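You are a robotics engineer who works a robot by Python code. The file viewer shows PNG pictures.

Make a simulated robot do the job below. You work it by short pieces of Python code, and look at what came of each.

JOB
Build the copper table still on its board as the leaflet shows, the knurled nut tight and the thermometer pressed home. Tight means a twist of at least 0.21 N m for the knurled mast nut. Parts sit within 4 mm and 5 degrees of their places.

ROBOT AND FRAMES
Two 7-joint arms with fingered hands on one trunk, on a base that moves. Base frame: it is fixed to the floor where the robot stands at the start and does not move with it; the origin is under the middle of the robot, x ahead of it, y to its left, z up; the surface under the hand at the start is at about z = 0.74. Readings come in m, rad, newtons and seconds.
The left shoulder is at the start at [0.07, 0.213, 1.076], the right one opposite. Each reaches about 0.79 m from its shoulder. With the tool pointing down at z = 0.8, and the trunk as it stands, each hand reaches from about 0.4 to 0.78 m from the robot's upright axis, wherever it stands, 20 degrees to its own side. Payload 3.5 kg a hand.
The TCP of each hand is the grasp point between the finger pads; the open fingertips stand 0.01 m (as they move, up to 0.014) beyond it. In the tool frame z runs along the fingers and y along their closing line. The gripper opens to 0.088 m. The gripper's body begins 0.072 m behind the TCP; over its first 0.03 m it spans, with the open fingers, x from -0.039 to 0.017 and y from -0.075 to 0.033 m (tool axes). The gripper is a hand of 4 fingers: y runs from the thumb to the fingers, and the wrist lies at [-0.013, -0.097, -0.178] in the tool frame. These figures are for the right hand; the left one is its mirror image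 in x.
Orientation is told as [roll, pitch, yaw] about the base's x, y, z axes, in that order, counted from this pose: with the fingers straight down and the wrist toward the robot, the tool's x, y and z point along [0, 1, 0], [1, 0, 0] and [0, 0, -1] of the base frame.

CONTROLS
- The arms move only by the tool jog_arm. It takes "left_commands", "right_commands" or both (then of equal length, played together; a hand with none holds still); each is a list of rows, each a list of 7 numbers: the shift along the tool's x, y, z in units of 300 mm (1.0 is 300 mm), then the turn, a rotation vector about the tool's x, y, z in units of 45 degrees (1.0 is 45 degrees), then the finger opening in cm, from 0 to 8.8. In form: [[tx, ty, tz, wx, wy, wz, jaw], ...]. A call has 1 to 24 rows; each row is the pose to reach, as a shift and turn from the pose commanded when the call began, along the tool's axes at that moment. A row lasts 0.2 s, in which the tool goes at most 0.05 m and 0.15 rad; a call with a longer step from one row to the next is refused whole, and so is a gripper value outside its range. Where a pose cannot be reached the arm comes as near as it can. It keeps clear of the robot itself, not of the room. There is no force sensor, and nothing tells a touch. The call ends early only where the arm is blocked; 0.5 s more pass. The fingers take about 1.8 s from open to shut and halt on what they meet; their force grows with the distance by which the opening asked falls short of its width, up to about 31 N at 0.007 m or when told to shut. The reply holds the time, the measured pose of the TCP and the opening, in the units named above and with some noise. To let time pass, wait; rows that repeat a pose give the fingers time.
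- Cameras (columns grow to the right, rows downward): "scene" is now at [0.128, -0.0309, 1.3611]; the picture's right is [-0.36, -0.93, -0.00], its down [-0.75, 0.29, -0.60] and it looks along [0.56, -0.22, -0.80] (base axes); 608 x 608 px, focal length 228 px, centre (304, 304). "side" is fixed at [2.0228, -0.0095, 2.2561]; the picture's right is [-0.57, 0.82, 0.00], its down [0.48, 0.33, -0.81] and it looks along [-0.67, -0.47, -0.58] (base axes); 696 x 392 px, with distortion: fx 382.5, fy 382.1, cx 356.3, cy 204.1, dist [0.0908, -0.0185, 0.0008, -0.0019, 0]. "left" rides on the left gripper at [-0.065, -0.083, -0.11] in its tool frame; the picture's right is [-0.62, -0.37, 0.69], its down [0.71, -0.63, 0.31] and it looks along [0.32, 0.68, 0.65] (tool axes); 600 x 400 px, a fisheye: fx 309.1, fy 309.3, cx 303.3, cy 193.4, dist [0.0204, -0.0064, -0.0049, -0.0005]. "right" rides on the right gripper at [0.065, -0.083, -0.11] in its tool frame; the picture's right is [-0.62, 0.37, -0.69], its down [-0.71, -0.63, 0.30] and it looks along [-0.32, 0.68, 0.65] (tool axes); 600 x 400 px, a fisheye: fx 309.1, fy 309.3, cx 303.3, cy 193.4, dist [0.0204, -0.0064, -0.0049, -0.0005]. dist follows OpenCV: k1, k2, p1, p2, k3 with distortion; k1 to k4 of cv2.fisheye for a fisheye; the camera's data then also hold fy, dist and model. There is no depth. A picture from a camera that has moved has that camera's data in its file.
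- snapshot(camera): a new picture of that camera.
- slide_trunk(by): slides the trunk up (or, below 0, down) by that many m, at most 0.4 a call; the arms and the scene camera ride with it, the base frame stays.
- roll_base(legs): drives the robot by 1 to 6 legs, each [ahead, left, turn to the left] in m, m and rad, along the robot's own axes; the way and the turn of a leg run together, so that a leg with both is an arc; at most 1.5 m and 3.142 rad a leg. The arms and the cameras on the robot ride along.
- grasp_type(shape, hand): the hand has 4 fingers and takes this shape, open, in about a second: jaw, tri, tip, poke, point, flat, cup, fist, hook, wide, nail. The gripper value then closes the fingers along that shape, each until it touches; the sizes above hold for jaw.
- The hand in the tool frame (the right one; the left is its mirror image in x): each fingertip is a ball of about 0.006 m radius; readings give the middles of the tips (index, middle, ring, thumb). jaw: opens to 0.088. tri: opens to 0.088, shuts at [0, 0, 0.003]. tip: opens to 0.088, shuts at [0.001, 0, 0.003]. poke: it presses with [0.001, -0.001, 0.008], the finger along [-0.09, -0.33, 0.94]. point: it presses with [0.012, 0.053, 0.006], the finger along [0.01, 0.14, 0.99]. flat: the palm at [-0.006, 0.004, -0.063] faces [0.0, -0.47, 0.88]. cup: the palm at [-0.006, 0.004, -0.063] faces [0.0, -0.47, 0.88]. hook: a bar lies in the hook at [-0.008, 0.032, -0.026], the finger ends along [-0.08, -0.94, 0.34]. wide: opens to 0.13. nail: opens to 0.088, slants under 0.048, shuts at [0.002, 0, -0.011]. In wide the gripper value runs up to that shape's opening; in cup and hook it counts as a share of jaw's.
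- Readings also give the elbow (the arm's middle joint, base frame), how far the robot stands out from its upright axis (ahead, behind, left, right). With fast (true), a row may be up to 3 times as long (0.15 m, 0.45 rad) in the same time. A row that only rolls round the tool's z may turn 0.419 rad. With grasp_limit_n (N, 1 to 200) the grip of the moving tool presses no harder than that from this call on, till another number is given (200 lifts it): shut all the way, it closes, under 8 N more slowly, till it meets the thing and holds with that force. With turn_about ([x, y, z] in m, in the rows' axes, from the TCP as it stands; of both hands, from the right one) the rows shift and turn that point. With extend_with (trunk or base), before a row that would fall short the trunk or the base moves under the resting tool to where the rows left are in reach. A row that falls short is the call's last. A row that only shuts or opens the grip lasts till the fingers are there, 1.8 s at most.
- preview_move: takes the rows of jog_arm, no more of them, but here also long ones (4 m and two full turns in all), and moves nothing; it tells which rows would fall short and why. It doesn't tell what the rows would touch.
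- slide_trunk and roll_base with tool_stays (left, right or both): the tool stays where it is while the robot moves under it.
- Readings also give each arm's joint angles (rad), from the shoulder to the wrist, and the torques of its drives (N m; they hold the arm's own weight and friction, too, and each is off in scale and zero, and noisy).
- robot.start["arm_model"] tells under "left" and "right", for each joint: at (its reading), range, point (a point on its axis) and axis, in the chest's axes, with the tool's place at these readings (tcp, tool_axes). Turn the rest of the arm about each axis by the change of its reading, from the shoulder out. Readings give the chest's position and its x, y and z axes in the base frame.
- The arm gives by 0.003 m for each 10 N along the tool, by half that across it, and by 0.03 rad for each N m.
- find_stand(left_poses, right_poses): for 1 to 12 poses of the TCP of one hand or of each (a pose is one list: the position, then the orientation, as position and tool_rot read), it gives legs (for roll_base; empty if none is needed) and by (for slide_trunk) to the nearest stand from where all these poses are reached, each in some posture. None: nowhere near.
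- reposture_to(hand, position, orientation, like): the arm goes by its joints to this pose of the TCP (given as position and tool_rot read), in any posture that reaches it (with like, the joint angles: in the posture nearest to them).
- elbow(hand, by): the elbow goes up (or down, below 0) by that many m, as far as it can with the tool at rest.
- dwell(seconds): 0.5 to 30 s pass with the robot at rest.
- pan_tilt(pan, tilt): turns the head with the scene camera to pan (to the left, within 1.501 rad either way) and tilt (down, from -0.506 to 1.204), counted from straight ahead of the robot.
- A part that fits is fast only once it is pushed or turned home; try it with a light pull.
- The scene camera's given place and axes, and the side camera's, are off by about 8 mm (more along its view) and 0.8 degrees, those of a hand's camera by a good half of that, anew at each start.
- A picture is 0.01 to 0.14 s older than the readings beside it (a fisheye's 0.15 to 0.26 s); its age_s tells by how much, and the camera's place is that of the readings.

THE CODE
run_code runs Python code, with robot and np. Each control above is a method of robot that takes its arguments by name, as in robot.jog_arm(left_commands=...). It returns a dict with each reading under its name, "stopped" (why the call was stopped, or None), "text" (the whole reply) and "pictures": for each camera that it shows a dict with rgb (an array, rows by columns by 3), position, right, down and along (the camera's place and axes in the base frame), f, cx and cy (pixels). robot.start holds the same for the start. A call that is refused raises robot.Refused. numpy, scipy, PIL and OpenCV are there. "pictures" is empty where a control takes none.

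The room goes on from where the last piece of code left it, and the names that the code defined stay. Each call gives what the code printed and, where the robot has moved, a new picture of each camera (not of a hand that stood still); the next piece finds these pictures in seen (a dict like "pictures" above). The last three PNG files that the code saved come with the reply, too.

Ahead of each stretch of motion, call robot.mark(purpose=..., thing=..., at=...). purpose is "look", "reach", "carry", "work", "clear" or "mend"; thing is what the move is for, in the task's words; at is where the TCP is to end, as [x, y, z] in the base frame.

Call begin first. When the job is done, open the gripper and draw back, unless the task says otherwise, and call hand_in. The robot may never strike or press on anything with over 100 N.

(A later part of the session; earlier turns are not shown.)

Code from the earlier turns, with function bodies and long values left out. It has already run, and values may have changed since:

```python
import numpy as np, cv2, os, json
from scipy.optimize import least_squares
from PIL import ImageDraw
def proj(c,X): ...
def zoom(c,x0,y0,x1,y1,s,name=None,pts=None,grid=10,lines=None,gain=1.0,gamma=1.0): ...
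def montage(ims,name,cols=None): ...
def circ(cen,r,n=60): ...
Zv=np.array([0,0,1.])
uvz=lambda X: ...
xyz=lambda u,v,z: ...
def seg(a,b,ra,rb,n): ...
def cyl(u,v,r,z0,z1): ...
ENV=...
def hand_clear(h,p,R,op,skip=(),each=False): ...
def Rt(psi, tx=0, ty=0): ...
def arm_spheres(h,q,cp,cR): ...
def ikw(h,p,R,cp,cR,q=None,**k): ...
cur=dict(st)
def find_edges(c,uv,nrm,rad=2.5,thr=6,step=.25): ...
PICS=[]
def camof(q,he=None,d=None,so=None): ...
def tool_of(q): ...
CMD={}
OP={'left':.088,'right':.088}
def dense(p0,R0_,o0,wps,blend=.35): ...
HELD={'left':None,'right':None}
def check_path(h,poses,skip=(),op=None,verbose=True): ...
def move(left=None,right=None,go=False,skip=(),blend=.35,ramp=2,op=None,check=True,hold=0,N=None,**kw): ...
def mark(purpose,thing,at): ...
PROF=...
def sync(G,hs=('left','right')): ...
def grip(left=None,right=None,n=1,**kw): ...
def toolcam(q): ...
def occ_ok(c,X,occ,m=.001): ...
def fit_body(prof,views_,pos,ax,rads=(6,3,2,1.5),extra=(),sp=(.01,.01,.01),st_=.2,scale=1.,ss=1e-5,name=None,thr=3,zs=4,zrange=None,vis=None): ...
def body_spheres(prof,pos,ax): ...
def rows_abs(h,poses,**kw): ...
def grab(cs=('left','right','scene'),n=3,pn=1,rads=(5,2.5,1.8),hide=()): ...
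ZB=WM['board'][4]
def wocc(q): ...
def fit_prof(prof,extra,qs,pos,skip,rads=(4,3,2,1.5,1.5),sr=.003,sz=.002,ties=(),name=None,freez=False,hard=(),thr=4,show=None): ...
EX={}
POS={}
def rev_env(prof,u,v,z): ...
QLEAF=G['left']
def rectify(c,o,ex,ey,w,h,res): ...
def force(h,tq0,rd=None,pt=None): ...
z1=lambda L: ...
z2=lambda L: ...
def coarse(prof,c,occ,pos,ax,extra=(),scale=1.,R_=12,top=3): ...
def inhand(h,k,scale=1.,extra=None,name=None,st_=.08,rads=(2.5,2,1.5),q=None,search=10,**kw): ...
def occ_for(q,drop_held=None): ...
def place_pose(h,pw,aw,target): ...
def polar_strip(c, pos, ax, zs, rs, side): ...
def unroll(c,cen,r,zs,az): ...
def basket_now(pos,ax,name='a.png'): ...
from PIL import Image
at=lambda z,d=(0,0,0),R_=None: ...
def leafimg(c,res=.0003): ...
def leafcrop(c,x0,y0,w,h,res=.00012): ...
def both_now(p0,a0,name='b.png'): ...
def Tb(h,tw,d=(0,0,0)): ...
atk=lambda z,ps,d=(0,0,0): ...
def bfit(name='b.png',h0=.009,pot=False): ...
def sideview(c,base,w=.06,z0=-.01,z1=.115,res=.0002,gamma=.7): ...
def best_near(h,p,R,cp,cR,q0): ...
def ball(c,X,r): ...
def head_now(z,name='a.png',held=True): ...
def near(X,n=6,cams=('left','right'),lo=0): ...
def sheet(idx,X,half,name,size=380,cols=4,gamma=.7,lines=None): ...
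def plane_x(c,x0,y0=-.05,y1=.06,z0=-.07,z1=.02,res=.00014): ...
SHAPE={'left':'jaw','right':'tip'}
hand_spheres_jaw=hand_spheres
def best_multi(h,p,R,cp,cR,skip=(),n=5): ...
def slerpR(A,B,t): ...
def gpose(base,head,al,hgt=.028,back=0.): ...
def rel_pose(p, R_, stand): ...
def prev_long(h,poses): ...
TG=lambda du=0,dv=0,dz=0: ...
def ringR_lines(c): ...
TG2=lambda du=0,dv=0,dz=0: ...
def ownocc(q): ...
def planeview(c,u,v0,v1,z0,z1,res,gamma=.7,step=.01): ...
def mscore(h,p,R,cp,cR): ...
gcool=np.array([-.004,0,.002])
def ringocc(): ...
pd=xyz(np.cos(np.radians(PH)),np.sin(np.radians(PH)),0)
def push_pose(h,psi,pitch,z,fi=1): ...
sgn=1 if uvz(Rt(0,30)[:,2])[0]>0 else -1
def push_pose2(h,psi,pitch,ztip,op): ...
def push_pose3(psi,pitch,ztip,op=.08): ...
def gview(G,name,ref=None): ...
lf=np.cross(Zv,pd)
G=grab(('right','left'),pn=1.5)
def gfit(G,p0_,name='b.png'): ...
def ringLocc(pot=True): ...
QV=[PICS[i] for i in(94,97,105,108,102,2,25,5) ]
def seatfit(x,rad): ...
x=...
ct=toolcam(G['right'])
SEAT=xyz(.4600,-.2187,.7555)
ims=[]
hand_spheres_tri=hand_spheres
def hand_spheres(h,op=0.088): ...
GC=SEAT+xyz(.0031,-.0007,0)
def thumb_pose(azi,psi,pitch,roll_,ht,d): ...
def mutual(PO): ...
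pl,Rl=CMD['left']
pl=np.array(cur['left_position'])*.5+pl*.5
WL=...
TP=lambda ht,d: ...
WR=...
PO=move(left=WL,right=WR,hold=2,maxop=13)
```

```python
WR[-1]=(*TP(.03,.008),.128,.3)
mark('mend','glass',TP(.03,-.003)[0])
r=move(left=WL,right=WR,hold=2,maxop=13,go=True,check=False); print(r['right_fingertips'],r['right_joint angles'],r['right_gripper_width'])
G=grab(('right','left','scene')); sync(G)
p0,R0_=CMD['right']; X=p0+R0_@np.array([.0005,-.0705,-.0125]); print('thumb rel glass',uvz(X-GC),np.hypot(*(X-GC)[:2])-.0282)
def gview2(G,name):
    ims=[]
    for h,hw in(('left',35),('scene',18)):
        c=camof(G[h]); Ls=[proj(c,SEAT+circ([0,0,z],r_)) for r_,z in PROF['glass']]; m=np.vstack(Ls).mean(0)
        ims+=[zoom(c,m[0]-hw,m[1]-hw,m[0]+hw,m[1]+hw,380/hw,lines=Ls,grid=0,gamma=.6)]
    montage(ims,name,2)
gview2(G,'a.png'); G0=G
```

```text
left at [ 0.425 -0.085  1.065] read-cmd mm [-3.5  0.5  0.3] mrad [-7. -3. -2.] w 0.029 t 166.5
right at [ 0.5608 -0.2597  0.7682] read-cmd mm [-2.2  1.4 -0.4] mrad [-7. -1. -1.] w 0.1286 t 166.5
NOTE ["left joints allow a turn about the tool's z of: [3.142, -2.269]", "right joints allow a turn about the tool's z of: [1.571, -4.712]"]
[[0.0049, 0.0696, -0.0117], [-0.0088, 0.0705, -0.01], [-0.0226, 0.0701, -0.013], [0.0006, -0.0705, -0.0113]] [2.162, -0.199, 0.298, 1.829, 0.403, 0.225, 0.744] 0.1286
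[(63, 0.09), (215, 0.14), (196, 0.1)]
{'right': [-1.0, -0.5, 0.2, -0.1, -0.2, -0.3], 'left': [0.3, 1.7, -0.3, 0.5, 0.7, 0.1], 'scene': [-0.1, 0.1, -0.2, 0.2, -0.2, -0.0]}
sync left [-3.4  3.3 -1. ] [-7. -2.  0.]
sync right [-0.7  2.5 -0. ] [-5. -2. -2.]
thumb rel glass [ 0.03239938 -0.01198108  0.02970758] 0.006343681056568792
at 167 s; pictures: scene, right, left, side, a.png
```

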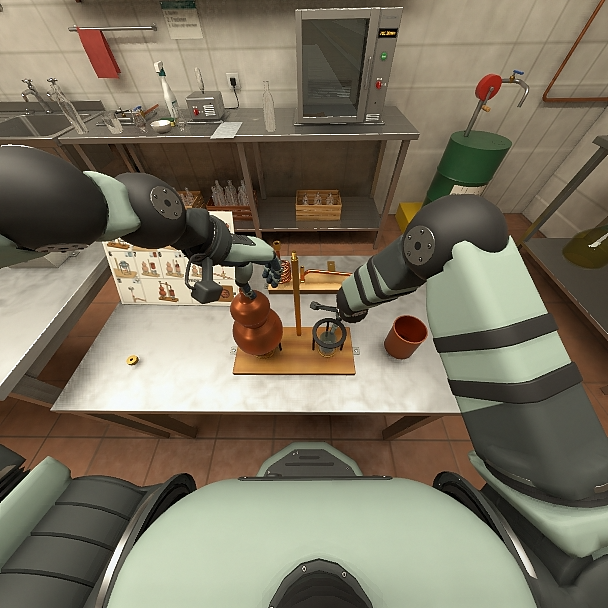

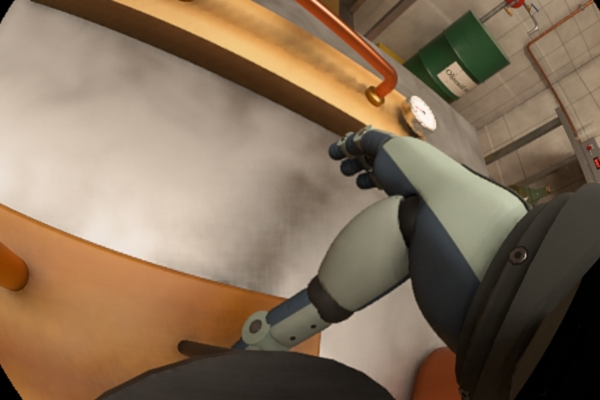

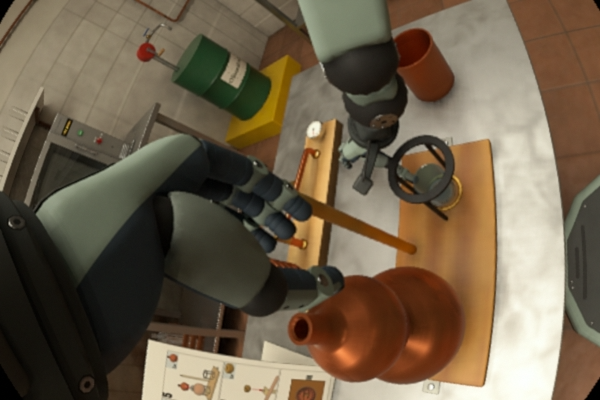

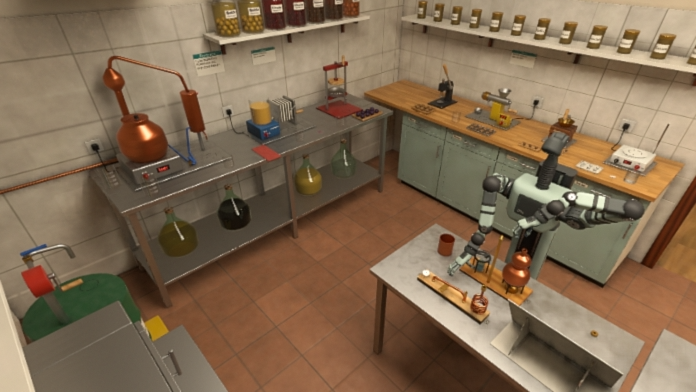

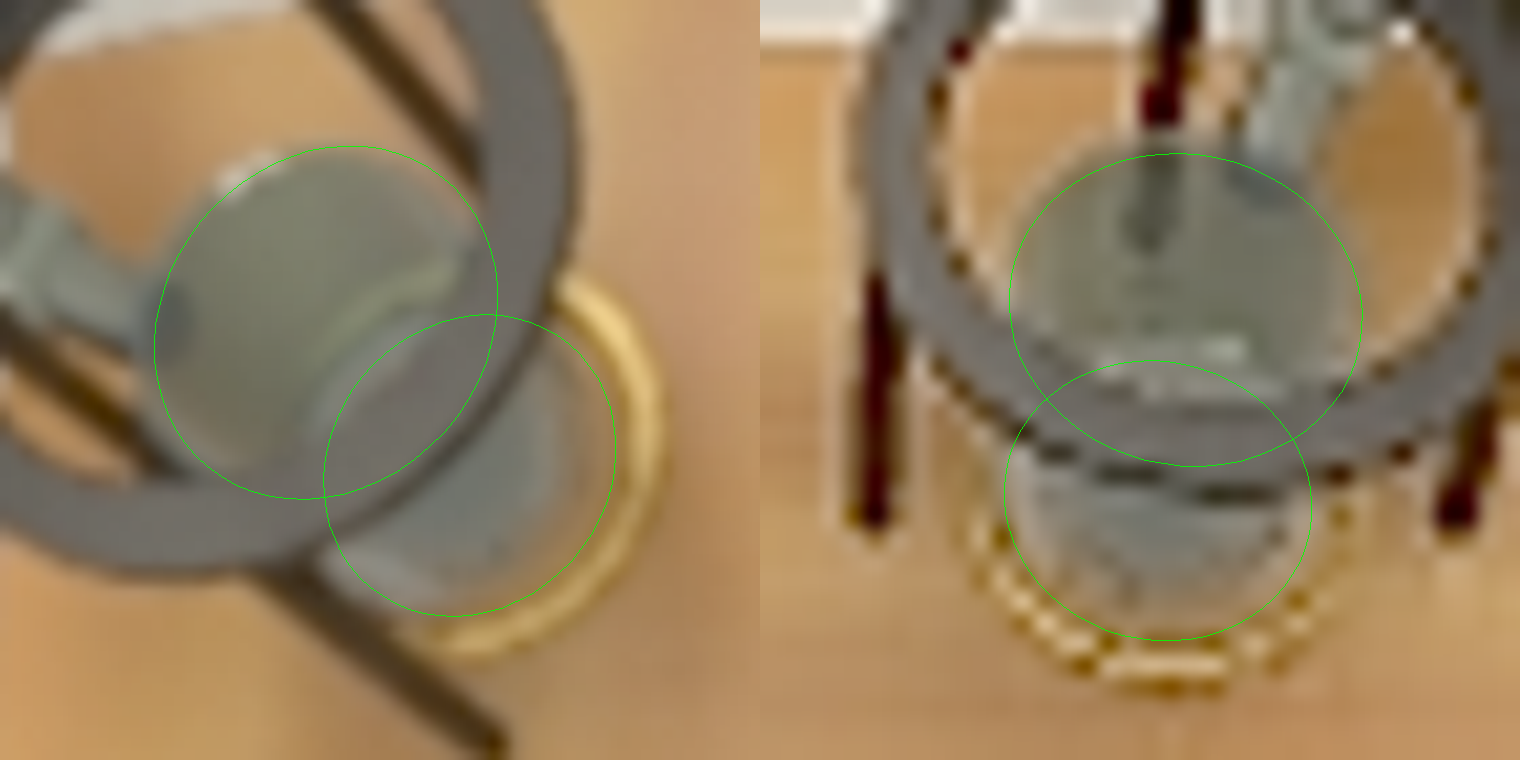

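```python
e=xyz(np.cos(np.radians(-19)),np.sin(np.radians(-19)),0); p0,R0_=CMD['right']; o=.128
r=rows_abs('right',[(p0-e*d,R0_,o) for d in(.003,.0055,.0072,.0085,.0085,.0085)])
def gshift(G0,G):
    A=[]
    for GG in(G0,G):
        c=camof(GG['left']); A.append(np.array(rectify(c,SEAT+xyz(.035,.035,.0555),xyz(0,-1,0),xyz(-1,0,0),.07,.07,.0001)).astype(np.float32))
    ims=[]
    for a in A:
        im=Image.fromarray(((a/255.)**.7*255).astype(np.uint8)); d=ImageDraw.Draw(im,'RGBA'); r_=229; d.ellipse([350-r_,350-r_,350+r_,350+r_],outline=(0,255,255,130)); ims.append(im)
    montage(ims,'a.png',2)
G=grab(('right','left')); p1,R1=tool_of(G['right']); X=p1+R1@np.array([.0005,-.0705,-.0125]); print('thumb gap',np.hypot(*(X-GC)[:2])-.0282)
gshift(G0,G)
```

```text
right at [ 0.552  -0.2545  0.7682] read-cmd [ 0.2 -2.7 -2. ] [-2.  1.  1.] w 0.1286 tq [14.18, 1.97, 0.59, -2.51, 0.31, 0.33, 0.02] t 167.8
[(73, 0.16), (211, 0.15)]
{'right': [-1.1, -0.6, 0.7, -0.5, -0.1, 0.5], 'left': [0.1, 0.8, -0.3, 1.3, 0.7, 0.1]}
thumb gap -0.0013716673519038984
at 168 s; pictures: scene, right, side, a.png
```

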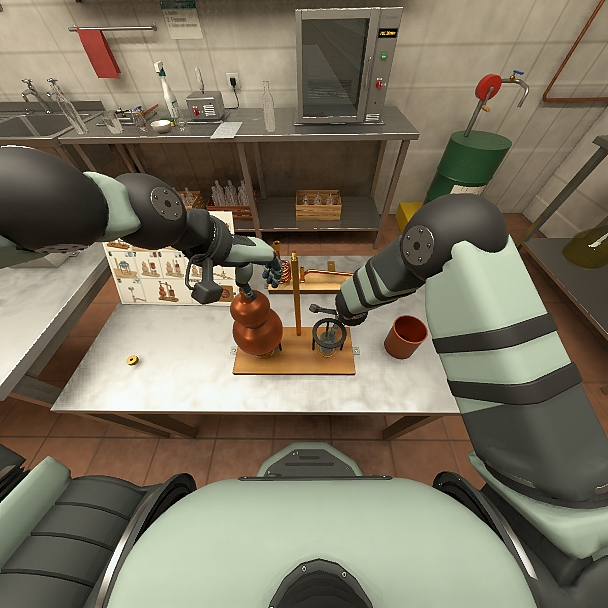

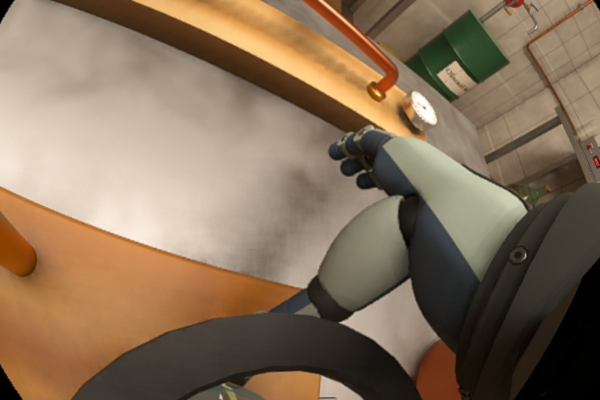

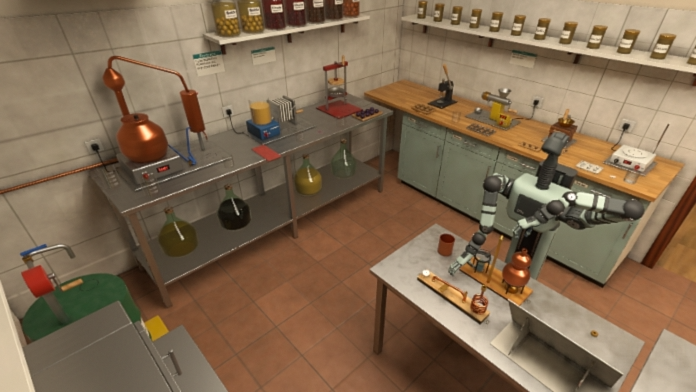

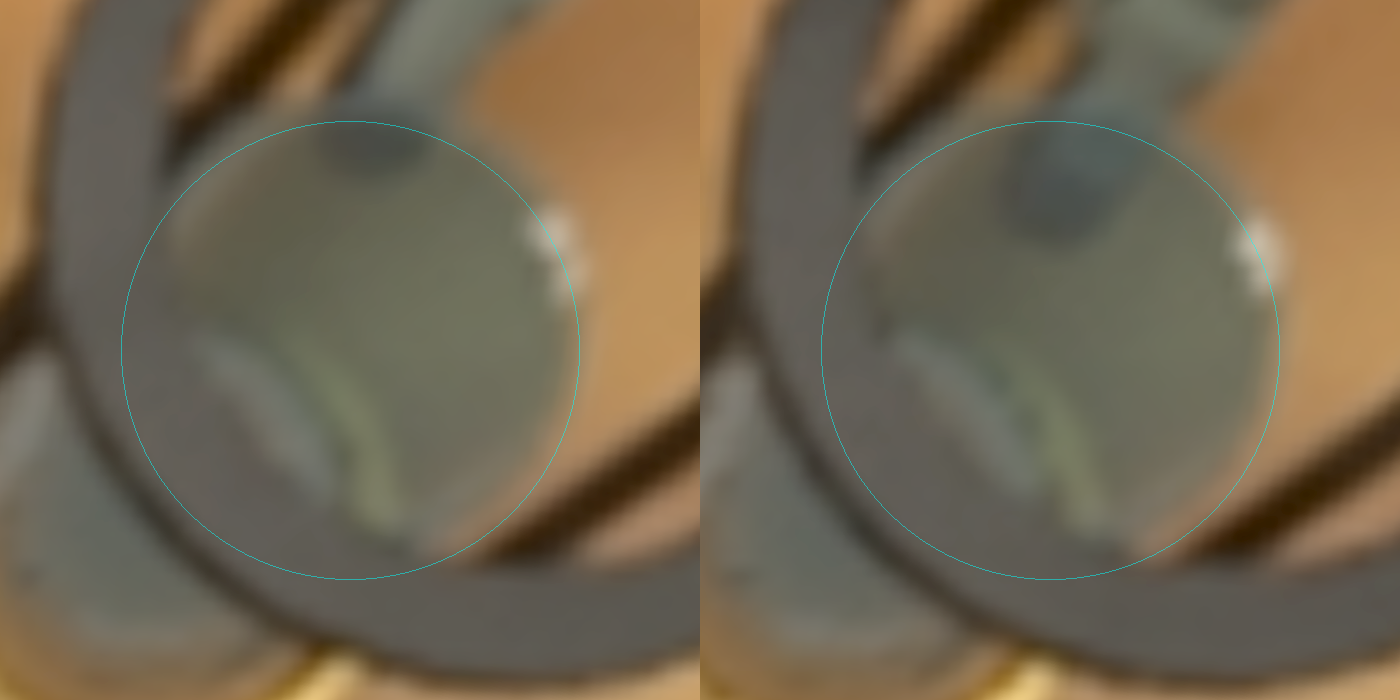

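```python
import inspect
G=grab(('right','left','scene')); gshift(G0,G); gview2(G,'b.png')
Image.fromarray(G['right']['rgb'] if 'rgb' in G['right'] else camof(G['right'])['rgb']).resize((1200,800)).save('c.png')
```

```text
[(73, 0.18), (211, 0.15), (182, 0.1)]
{'right': [-1.2, -0.6, 0.7, -0.4, -0.1, 0.5], 'left': [0.1, 0.8, -0.3, 1.2, 0.7, 0.1], 'scene': [0.0, -0.0, -0.2, 0.1, -0.3, -0.1]}
at 168 s; pictures: a.png, b.png, c.png
```

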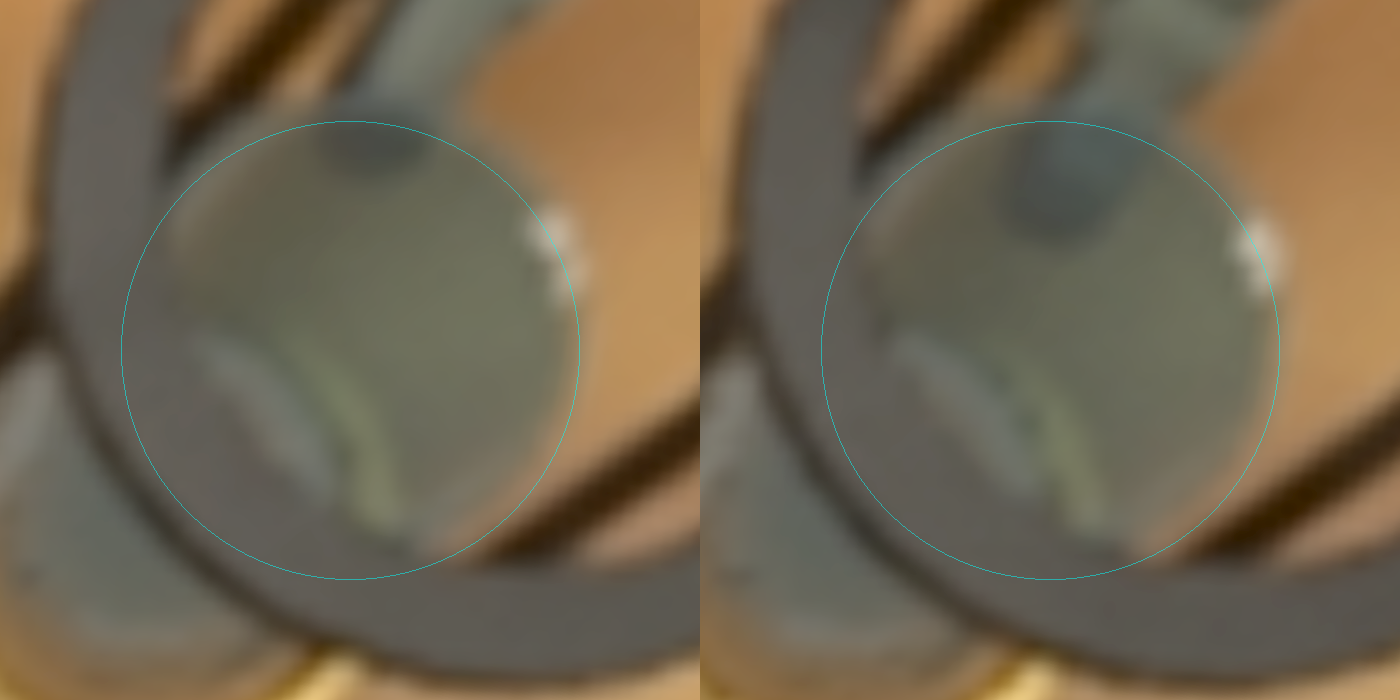

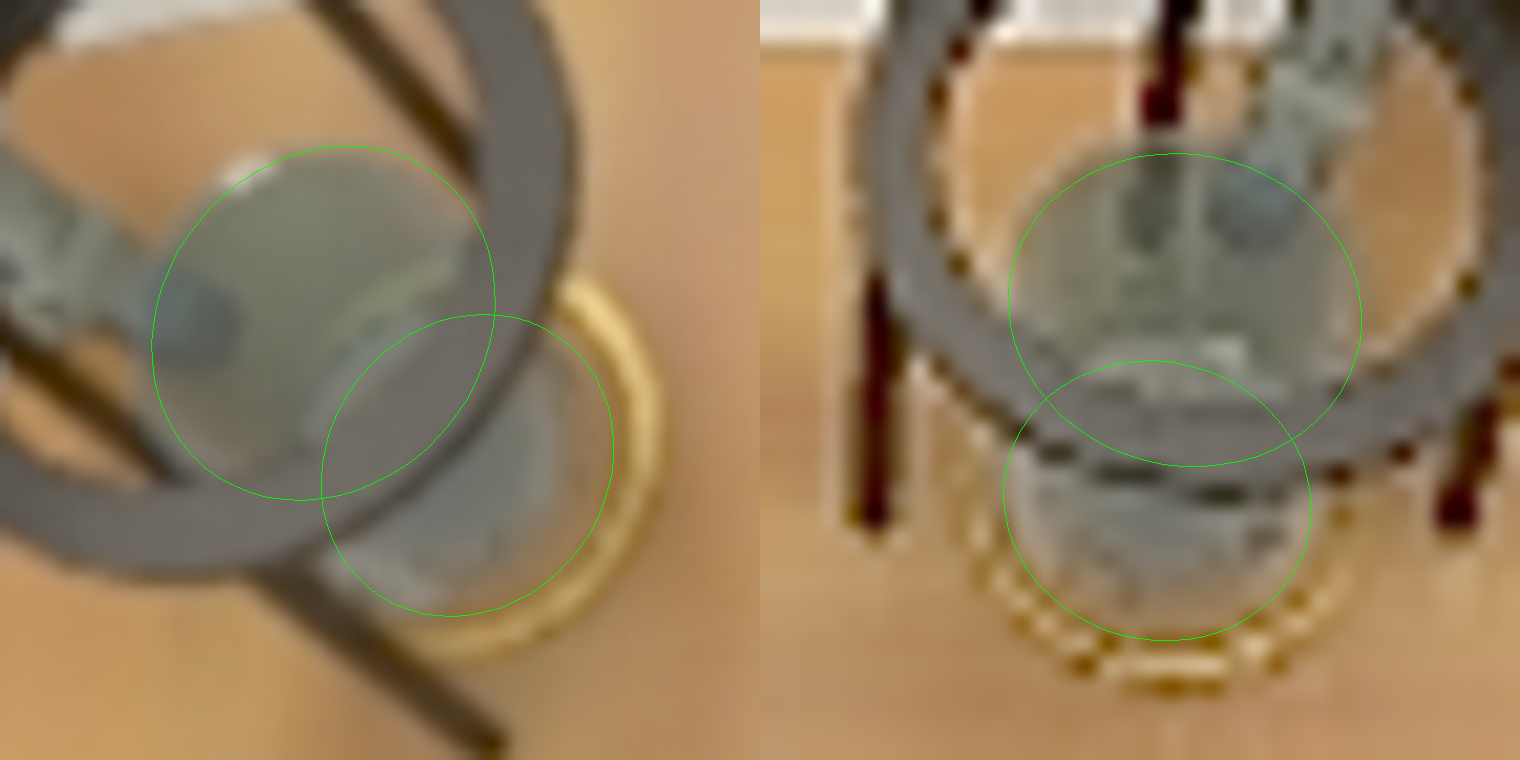

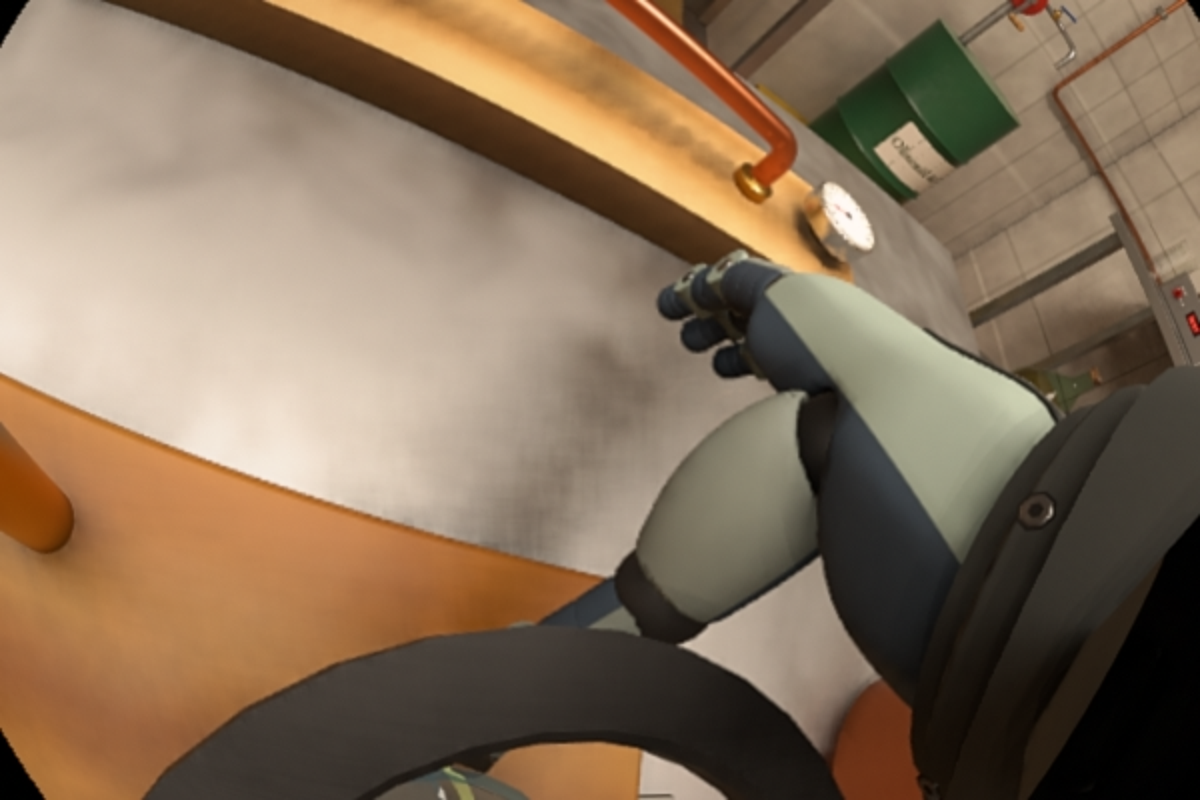

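```python
p,R=CMD['right']
mark('mend','glass',p-e*.0028)
r=rows_abs('right',[(p-e*.0014,R,OP['right']),(p-e*.0028,R,OP['right']),(p-e*.0028,R,OP['right']),(p-e*.0028,R,OP['right'])])
G1=G; G=grab(('right','left','scene')); gshift(G1,G); gview2(G,'b.png')
```

```text
right at [ 0.5494 -0.2535  0.7682] read-cmd [ 0.5 -2.7  0.5] [-2.  1.  1.] w 0.1286 tq [14.36, 2.17, 0.63, -2.6, 0.29, 0.36, 0.06] t 168.7
[(72, 0.1), (211, 0.15), (178, 0.09)]
{'right': [-1.2, -0.9, 0.5, -0.9, -1.1, 0.0], 'left': [0.0, 0.8, -0.2, 1.2, 0.8, 0.2], 'scene': [0.0, -0.0, -0.2, 0.1, -0.3, -0.1]}
at 169 s; pictures: scene, side, a.png, b.png
```

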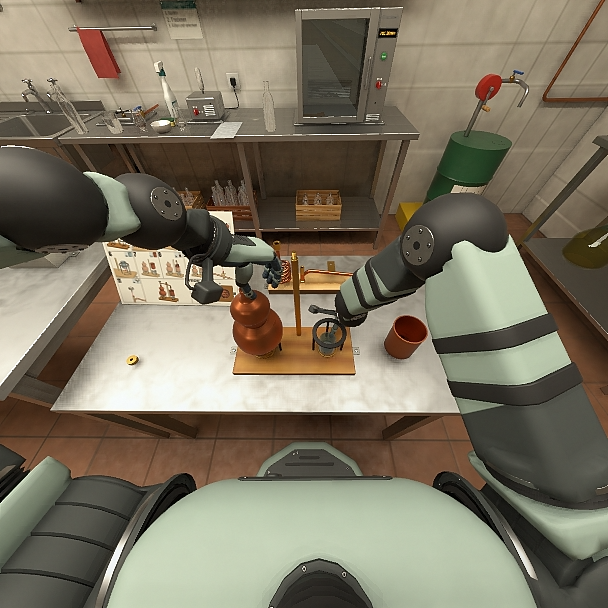

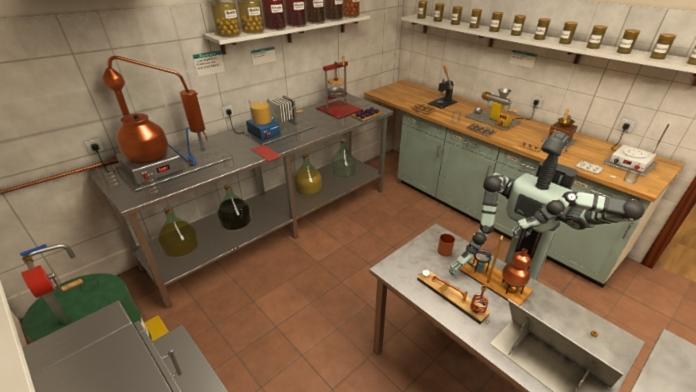

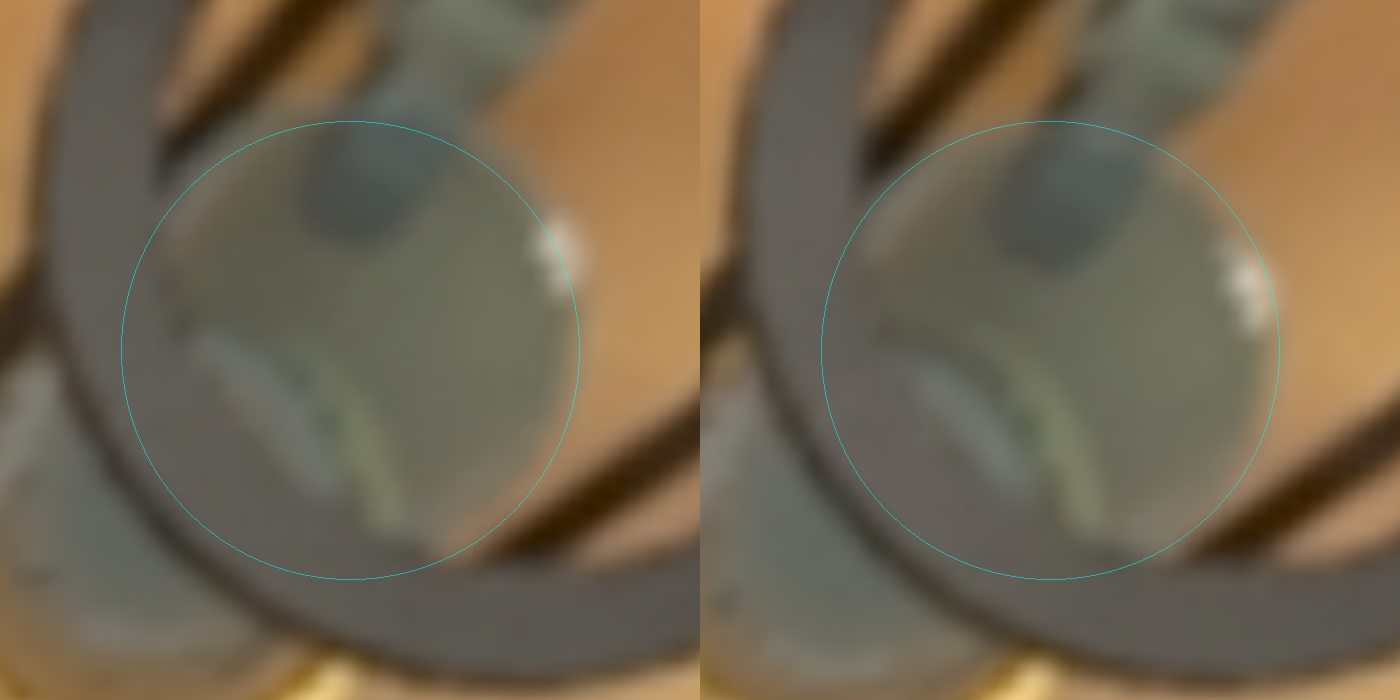

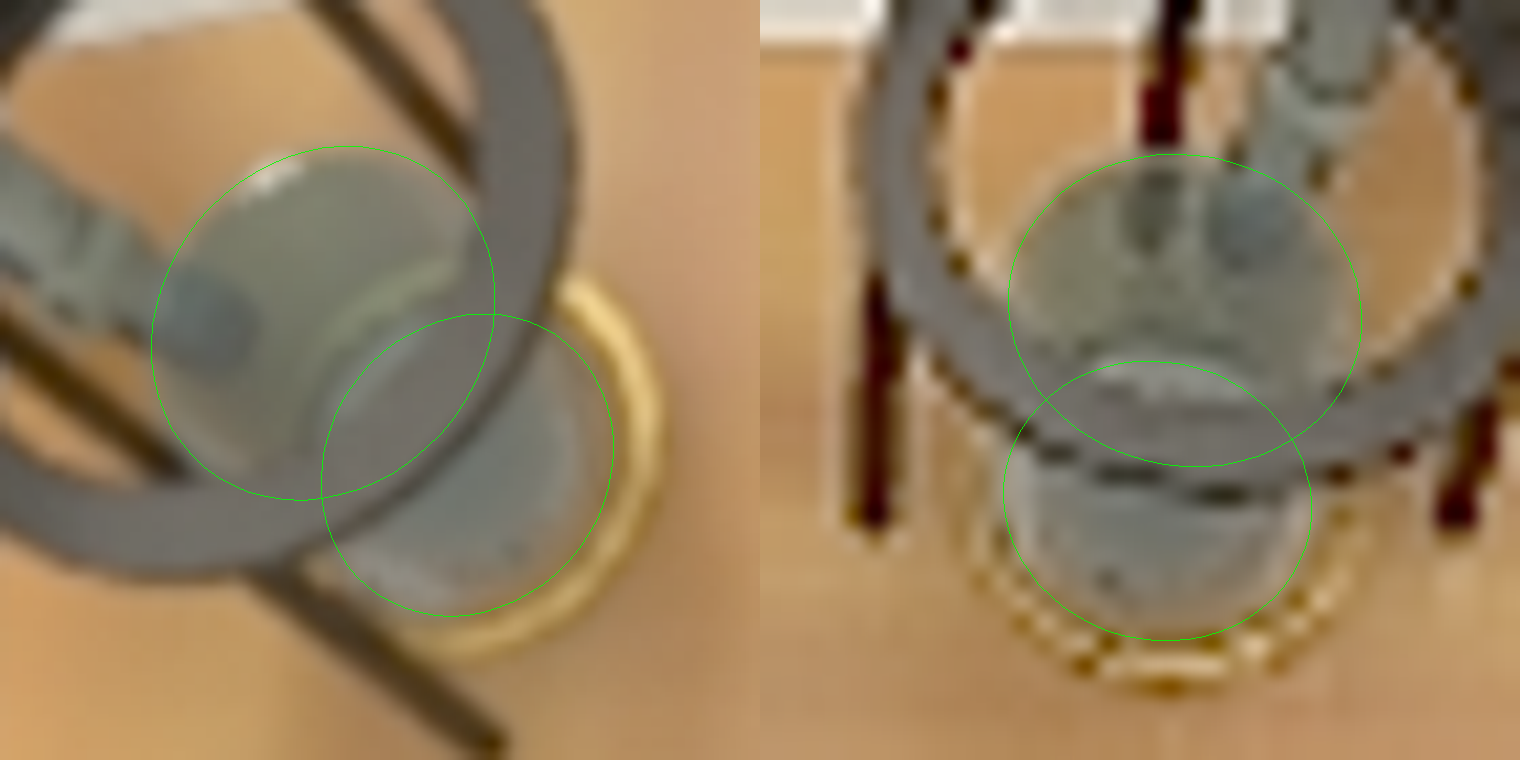

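```python
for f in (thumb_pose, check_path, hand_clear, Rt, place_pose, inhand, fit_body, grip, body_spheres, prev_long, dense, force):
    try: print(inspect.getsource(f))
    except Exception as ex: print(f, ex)
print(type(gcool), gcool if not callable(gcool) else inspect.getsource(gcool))
print(PROF['cooler'],EX['cooler'],uvz(POS['cooler']) if not isinstance(POS['cooler'],tuple) else POS['cooler'])
print(list(ENV.keys()))
import os; print(os.listdir('.'))
```

```text
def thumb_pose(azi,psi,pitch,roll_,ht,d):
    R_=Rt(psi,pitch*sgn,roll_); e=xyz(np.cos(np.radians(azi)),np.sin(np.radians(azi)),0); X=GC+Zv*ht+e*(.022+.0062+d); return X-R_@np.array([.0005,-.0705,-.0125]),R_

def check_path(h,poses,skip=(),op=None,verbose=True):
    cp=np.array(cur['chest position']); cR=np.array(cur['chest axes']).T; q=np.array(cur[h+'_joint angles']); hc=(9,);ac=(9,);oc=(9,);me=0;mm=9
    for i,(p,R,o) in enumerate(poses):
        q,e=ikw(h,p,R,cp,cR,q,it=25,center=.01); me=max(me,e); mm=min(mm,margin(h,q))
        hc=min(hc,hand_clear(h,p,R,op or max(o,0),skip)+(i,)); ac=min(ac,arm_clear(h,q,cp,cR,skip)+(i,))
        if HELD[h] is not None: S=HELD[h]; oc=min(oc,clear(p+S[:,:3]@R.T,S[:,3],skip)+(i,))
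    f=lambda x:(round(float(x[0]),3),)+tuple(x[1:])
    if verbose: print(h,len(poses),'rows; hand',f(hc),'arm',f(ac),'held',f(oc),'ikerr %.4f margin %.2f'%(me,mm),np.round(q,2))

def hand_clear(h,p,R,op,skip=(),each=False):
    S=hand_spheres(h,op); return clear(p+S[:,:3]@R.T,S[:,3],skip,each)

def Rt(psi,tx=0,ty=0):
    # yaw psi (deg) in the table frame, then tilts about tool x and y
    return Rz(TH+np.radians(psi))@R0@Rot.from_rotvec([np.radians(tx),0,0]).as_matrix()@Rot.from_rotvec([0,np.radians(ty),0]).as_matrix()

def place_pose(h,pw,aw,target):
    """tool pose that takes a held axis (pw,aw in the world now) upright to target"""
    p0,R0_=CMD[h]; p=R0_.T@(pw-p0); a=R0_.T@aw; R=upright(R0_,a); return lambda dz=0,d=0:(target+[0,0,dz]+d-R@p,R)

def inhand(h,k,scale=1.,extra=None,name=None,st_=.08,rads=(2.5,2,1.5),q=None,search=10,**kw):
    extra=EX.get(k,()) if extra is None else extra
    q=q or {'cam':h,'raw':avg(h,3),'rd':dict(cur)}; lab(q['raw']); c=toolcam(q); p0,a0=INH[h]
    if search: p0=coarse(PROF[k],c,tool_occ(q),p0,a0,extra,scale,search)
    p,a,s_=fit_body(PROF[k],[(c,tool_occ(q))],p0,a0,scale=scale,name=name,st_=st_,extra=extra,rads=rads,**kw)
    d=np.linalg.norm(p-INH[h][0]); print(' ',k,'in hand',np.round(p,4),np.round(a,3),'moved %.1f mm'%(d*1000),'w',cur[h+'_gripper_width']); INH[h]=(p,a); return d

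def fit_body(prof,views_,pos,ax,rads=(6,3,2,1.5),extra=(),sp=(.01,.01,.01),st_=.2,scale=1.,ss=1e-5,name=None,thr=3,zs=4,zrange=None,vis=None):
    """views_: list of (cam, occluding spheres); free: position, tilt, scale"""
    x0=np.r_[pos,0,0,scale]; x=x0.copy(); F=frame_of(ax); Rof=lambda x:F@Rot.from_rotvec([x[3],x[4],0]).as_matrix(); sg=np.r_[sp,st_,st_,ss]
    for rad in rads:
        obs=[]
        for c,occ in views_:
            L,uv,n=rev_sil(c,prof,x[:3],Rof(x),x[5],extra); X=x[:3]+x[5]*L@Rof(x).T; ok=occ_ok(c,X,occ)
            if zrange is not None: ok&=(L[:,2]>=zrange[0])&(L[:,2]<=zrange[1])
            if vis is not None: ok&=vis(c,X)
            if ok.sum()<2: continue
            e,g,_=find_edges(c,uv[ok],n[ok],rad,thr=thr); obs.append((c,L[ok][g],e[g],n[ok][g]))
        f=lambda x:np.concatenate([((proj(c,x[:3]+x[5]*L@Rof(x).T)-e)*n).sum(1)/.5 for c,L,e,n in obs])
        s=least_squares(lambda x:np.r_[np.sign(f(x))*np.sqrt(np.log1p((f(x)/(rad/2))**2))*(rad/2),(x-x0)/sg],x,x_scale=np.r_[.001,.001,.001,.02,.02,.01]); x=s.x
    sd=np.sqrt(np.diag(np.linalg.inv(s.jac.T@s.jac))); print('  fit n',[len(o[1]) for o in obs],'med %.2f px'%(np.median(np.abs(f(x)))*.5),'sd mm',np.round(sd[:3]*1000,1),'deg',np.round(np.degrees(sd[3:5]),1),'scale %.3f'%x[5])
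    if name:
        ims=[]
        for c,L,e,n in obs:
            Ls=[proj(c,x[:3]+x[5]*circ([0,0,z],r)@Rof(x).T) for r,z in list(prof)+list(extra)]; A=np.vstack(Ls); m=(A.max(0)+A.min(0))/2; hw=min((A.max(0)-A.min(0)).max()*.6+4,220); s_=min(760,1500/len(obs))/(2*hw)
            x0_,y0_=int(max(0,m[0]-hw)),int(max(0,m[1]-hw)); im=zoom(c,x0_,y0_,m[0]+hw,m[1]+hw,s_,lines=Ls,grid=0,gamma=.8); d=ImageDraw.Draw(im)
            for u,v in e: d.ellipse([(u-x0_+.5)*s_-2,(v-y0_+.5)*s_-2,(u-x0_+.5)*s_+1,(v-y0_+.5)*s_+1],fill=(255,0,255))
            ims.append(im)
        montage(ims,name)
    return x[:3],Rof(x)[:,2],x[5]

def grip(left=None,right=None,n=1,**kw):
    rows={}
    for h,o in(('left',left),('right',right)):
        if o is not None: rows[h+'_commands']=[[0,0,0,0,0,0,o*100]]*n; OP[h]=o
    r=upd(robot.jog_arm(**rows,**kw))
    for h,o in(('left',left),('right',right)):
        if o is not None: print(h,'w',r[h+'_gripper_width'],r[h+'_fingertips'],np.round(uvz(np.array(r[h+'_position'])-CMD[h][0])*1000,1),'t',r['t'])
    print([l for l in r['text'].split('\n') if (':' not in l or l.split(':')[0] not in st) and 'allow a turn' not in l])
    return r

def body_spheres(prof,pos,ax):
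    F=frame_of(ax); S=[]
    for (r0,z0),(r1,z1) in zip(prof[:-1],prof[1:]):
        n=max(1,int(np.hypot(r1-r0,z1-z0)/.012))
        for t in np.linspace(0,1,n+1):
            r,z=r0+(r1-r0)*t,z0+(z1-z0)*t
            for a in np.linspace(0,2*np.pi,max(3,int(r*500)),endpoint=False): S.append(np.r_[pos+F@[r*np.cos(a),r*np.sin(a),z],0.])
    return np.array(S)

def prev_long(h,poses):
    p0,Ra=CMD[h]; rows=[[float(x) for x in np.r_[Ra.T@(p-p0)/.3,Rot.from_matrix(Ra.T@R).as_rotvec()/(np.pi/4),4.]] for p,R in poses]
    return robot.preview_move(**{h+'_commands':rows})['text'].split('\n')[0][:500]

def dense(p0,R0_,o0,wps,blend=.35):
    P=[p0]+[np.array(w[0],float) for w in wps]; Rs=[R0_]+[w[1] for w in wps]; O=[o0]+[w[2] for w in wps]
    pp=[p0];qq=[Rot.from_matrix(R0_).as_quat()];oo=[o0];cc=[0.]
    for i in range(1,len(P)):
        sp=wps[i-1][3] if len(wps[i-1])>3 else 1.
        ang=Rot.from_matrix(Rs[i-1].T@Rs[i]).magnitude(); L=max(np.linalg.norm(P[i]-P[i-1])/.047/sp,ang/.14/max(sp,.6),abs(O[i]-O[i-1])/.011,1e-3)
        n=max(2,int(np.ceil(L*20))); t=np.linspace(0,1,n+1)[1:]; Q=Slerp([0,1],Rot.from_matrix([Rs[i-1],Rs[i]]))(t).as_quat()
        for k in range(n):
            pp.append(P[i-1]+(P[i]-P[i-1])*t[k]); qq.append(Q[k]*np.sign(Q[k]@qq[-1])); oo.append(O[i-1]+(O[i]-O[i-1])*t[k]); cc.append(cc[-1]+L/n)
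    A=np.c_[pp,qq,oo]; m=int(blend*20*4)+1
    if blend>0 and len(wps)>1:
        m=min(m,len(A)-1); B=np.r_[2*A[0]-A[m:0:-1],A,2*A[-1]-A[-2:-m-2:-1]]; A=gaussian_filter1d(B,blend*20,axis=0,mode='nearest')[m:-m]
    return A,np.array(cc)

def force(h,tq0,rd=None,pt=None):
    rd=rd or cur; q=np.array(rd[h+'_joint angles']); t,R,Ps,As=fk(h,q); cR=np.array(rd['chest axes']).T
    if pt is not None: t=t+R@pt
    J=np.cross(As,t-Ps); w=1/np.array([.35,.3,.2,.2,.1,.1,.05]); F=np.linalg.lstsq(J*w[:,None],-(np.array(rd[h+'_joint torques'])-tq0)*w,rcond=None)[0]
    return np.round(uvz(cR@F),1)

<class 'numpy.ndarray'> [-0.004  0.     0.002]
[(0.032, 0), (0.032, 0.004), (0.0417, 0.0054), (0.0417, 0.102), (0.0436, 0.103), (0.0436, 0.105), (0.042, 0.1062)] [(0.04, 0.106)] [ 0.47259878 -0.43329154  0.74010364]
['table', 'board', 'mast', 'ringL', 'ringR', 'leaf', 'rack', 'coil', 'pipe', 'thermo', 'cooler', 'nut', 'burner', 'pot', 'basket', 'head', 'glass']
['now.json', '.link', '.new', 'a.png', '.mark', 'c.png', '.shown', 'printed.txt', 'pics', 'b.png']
at 169 s; pictures: none, as the robot has not moved
```

```python
c=camof(QLEAF); leafimg(c).save('a.png')
```

```text
at 169 s; pictures: a.png
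```

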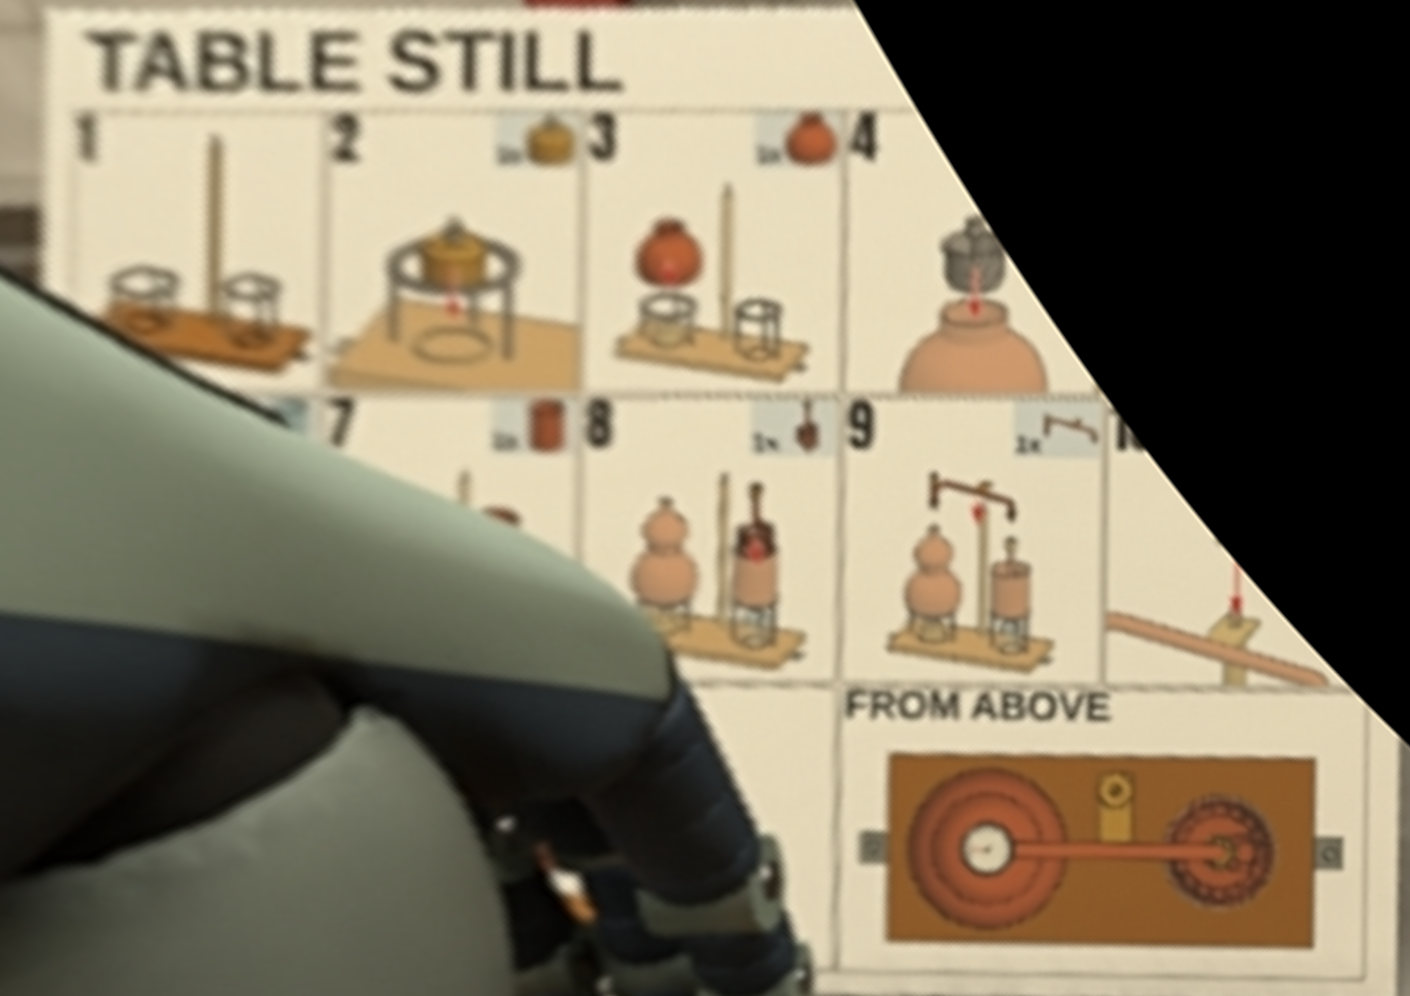

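```python
Rc=Rt(20); CO=POS['cooler'].copy()
pg=CO+Zv*.096-Rc@np.array([-.004,0,0])
print(uvz(pg))
W=[TP(.04,.03)+(.128,.6),TP(.10,.036)+(.128,),(xyz(.56,-.37,.91),Rt(5),.128),(pg+Zv*.045,Rc,.128)]
PO=move(right=W,maxop=13,skip=('glass',),hold=2)
for i,(p,R,o) in enumerate(PO['right']): print(i,np.round(uvz(p),3),hand_clear('right',p,R,o))
print(mutual(PO) if 'left' in PO else '')
```

```text
[ 0.4712307  -0.42953277  0.83610364]
right 13 rows; hand (0.006, 'ringR', 0) arm (0.064, 'ringR', 0) held (9.0,) ikerr 0.0000 margin 0.21 [ 2.76  0.58 -0.11  2.26  0.02  0.11 -0.82]
preview: every row is in reach
0 [ 0.555 -0.256  0.77 ] (np.float64(0.00012977759597079547), 'glass')
1 [ 0.57  -0.264  0.776] (np.float64(0.0106963494470938), 'ringR')
2 [ 0.583 -0.27   0.805] (np.float64(0.022119512525992688), 'ringR')
3 [ 0.584 -0.279  0.842] (np.float64(0.020441380727175436), 'ringR')
4 [ 0.577 -0.305  0.863] (np.float64(0.044118114233630205), 'ringR')
5 [ 0.57  -0.331  0.882] (np.float64(0.0761210793779189), 'ringR')
6 [ 0.563 -0.357  0.9  ] (np.float64(0.06842530321597774), 'cooler')
7 [ 0.541 -0.383  0.903] (np.float64(0.0634722608072039), 'cooler')
8 [ 0.504 -0.408  0.892] (np.float64(0.05177865843386596), 'cooler')
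9 [ 0.479 -0.424  0.884] (np.float64(0.04685440873906102), 'cooler')
10 [ 0.471 -0.43   0.881] (np.float64(0.04443355923818193), 'cooler')
11 [ 0.471 -0.43   0.881] (np.float64(0.04443355923818193), 'cooler')
12 [ 0.471 -0.43   0.881] (np.float64(0.04443355923818193), 'cooler')
at 169 s; pictures: scene, side
```

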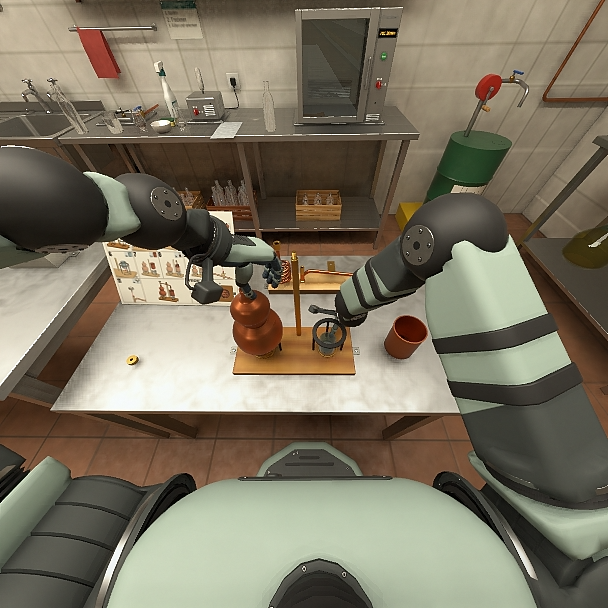

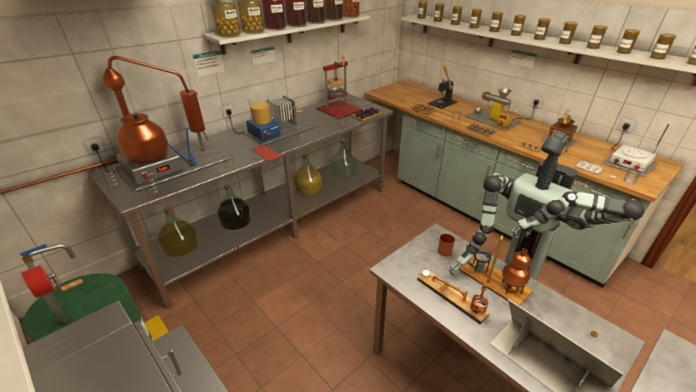

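```python
W=[TP(.04,.03)+(.128,.45),TP(.10,.036)+(.128,.8),(xyz(.56,-.37,.91),Rt(5),.128),(pg+Zv*.04,Rc,.128)]
mark('reach','cooler',pg)
r=move(right=W,maxop=13,skip=('glass',),hold=2,go=True)
G1=G; G=grab(('right','left','scene')); gshift(G1,G); sync(G,('right',))
p,a,s=fit_body(PROF['cooler'],[(camof(G[k]),G[k]['occ'] if k!='right' else ownocc(G[k])) for k in('right','scene')],CO,Zv,extra=EX['cooler'],sp=(.01,.01,.0003),st_=.002,name='b.png') if False else (None,None,None)
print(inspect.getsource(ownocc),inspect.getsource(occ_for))
```

```text
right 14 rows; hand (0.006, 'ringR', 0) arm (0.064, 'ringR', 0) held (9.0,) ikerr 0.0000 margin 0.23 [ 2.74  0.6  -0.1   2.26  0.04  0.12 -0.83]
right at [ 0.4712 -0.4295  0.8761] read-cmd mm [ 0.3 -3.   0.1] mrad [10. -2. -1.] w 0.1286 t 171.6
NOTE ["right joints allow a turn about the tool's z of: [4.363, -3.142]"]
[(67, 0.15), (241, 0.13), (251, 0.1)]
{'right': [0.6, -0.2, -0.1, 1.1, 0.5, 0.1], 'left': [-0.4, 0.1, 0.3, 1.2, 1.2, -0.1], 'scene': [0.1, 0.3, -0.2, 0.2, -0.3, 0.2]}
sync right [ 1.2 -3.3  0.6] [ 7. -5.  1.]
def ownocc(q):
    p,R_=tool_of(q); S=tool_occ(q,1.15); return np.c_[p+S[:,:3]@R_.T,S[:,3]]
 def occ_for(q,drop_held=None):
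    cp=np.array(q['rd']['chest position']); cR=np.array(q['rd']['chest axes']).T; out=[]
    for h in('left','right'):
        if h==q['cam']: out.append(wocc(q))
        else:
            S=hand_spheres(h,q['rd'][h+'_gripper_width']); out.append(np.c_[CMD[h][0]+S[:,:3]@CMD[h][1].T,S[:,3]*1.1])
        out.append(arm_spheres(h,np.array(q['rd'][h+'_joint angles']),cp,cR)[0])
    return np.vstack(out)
at 172 s; pictures: scene, right, side, a.png
```

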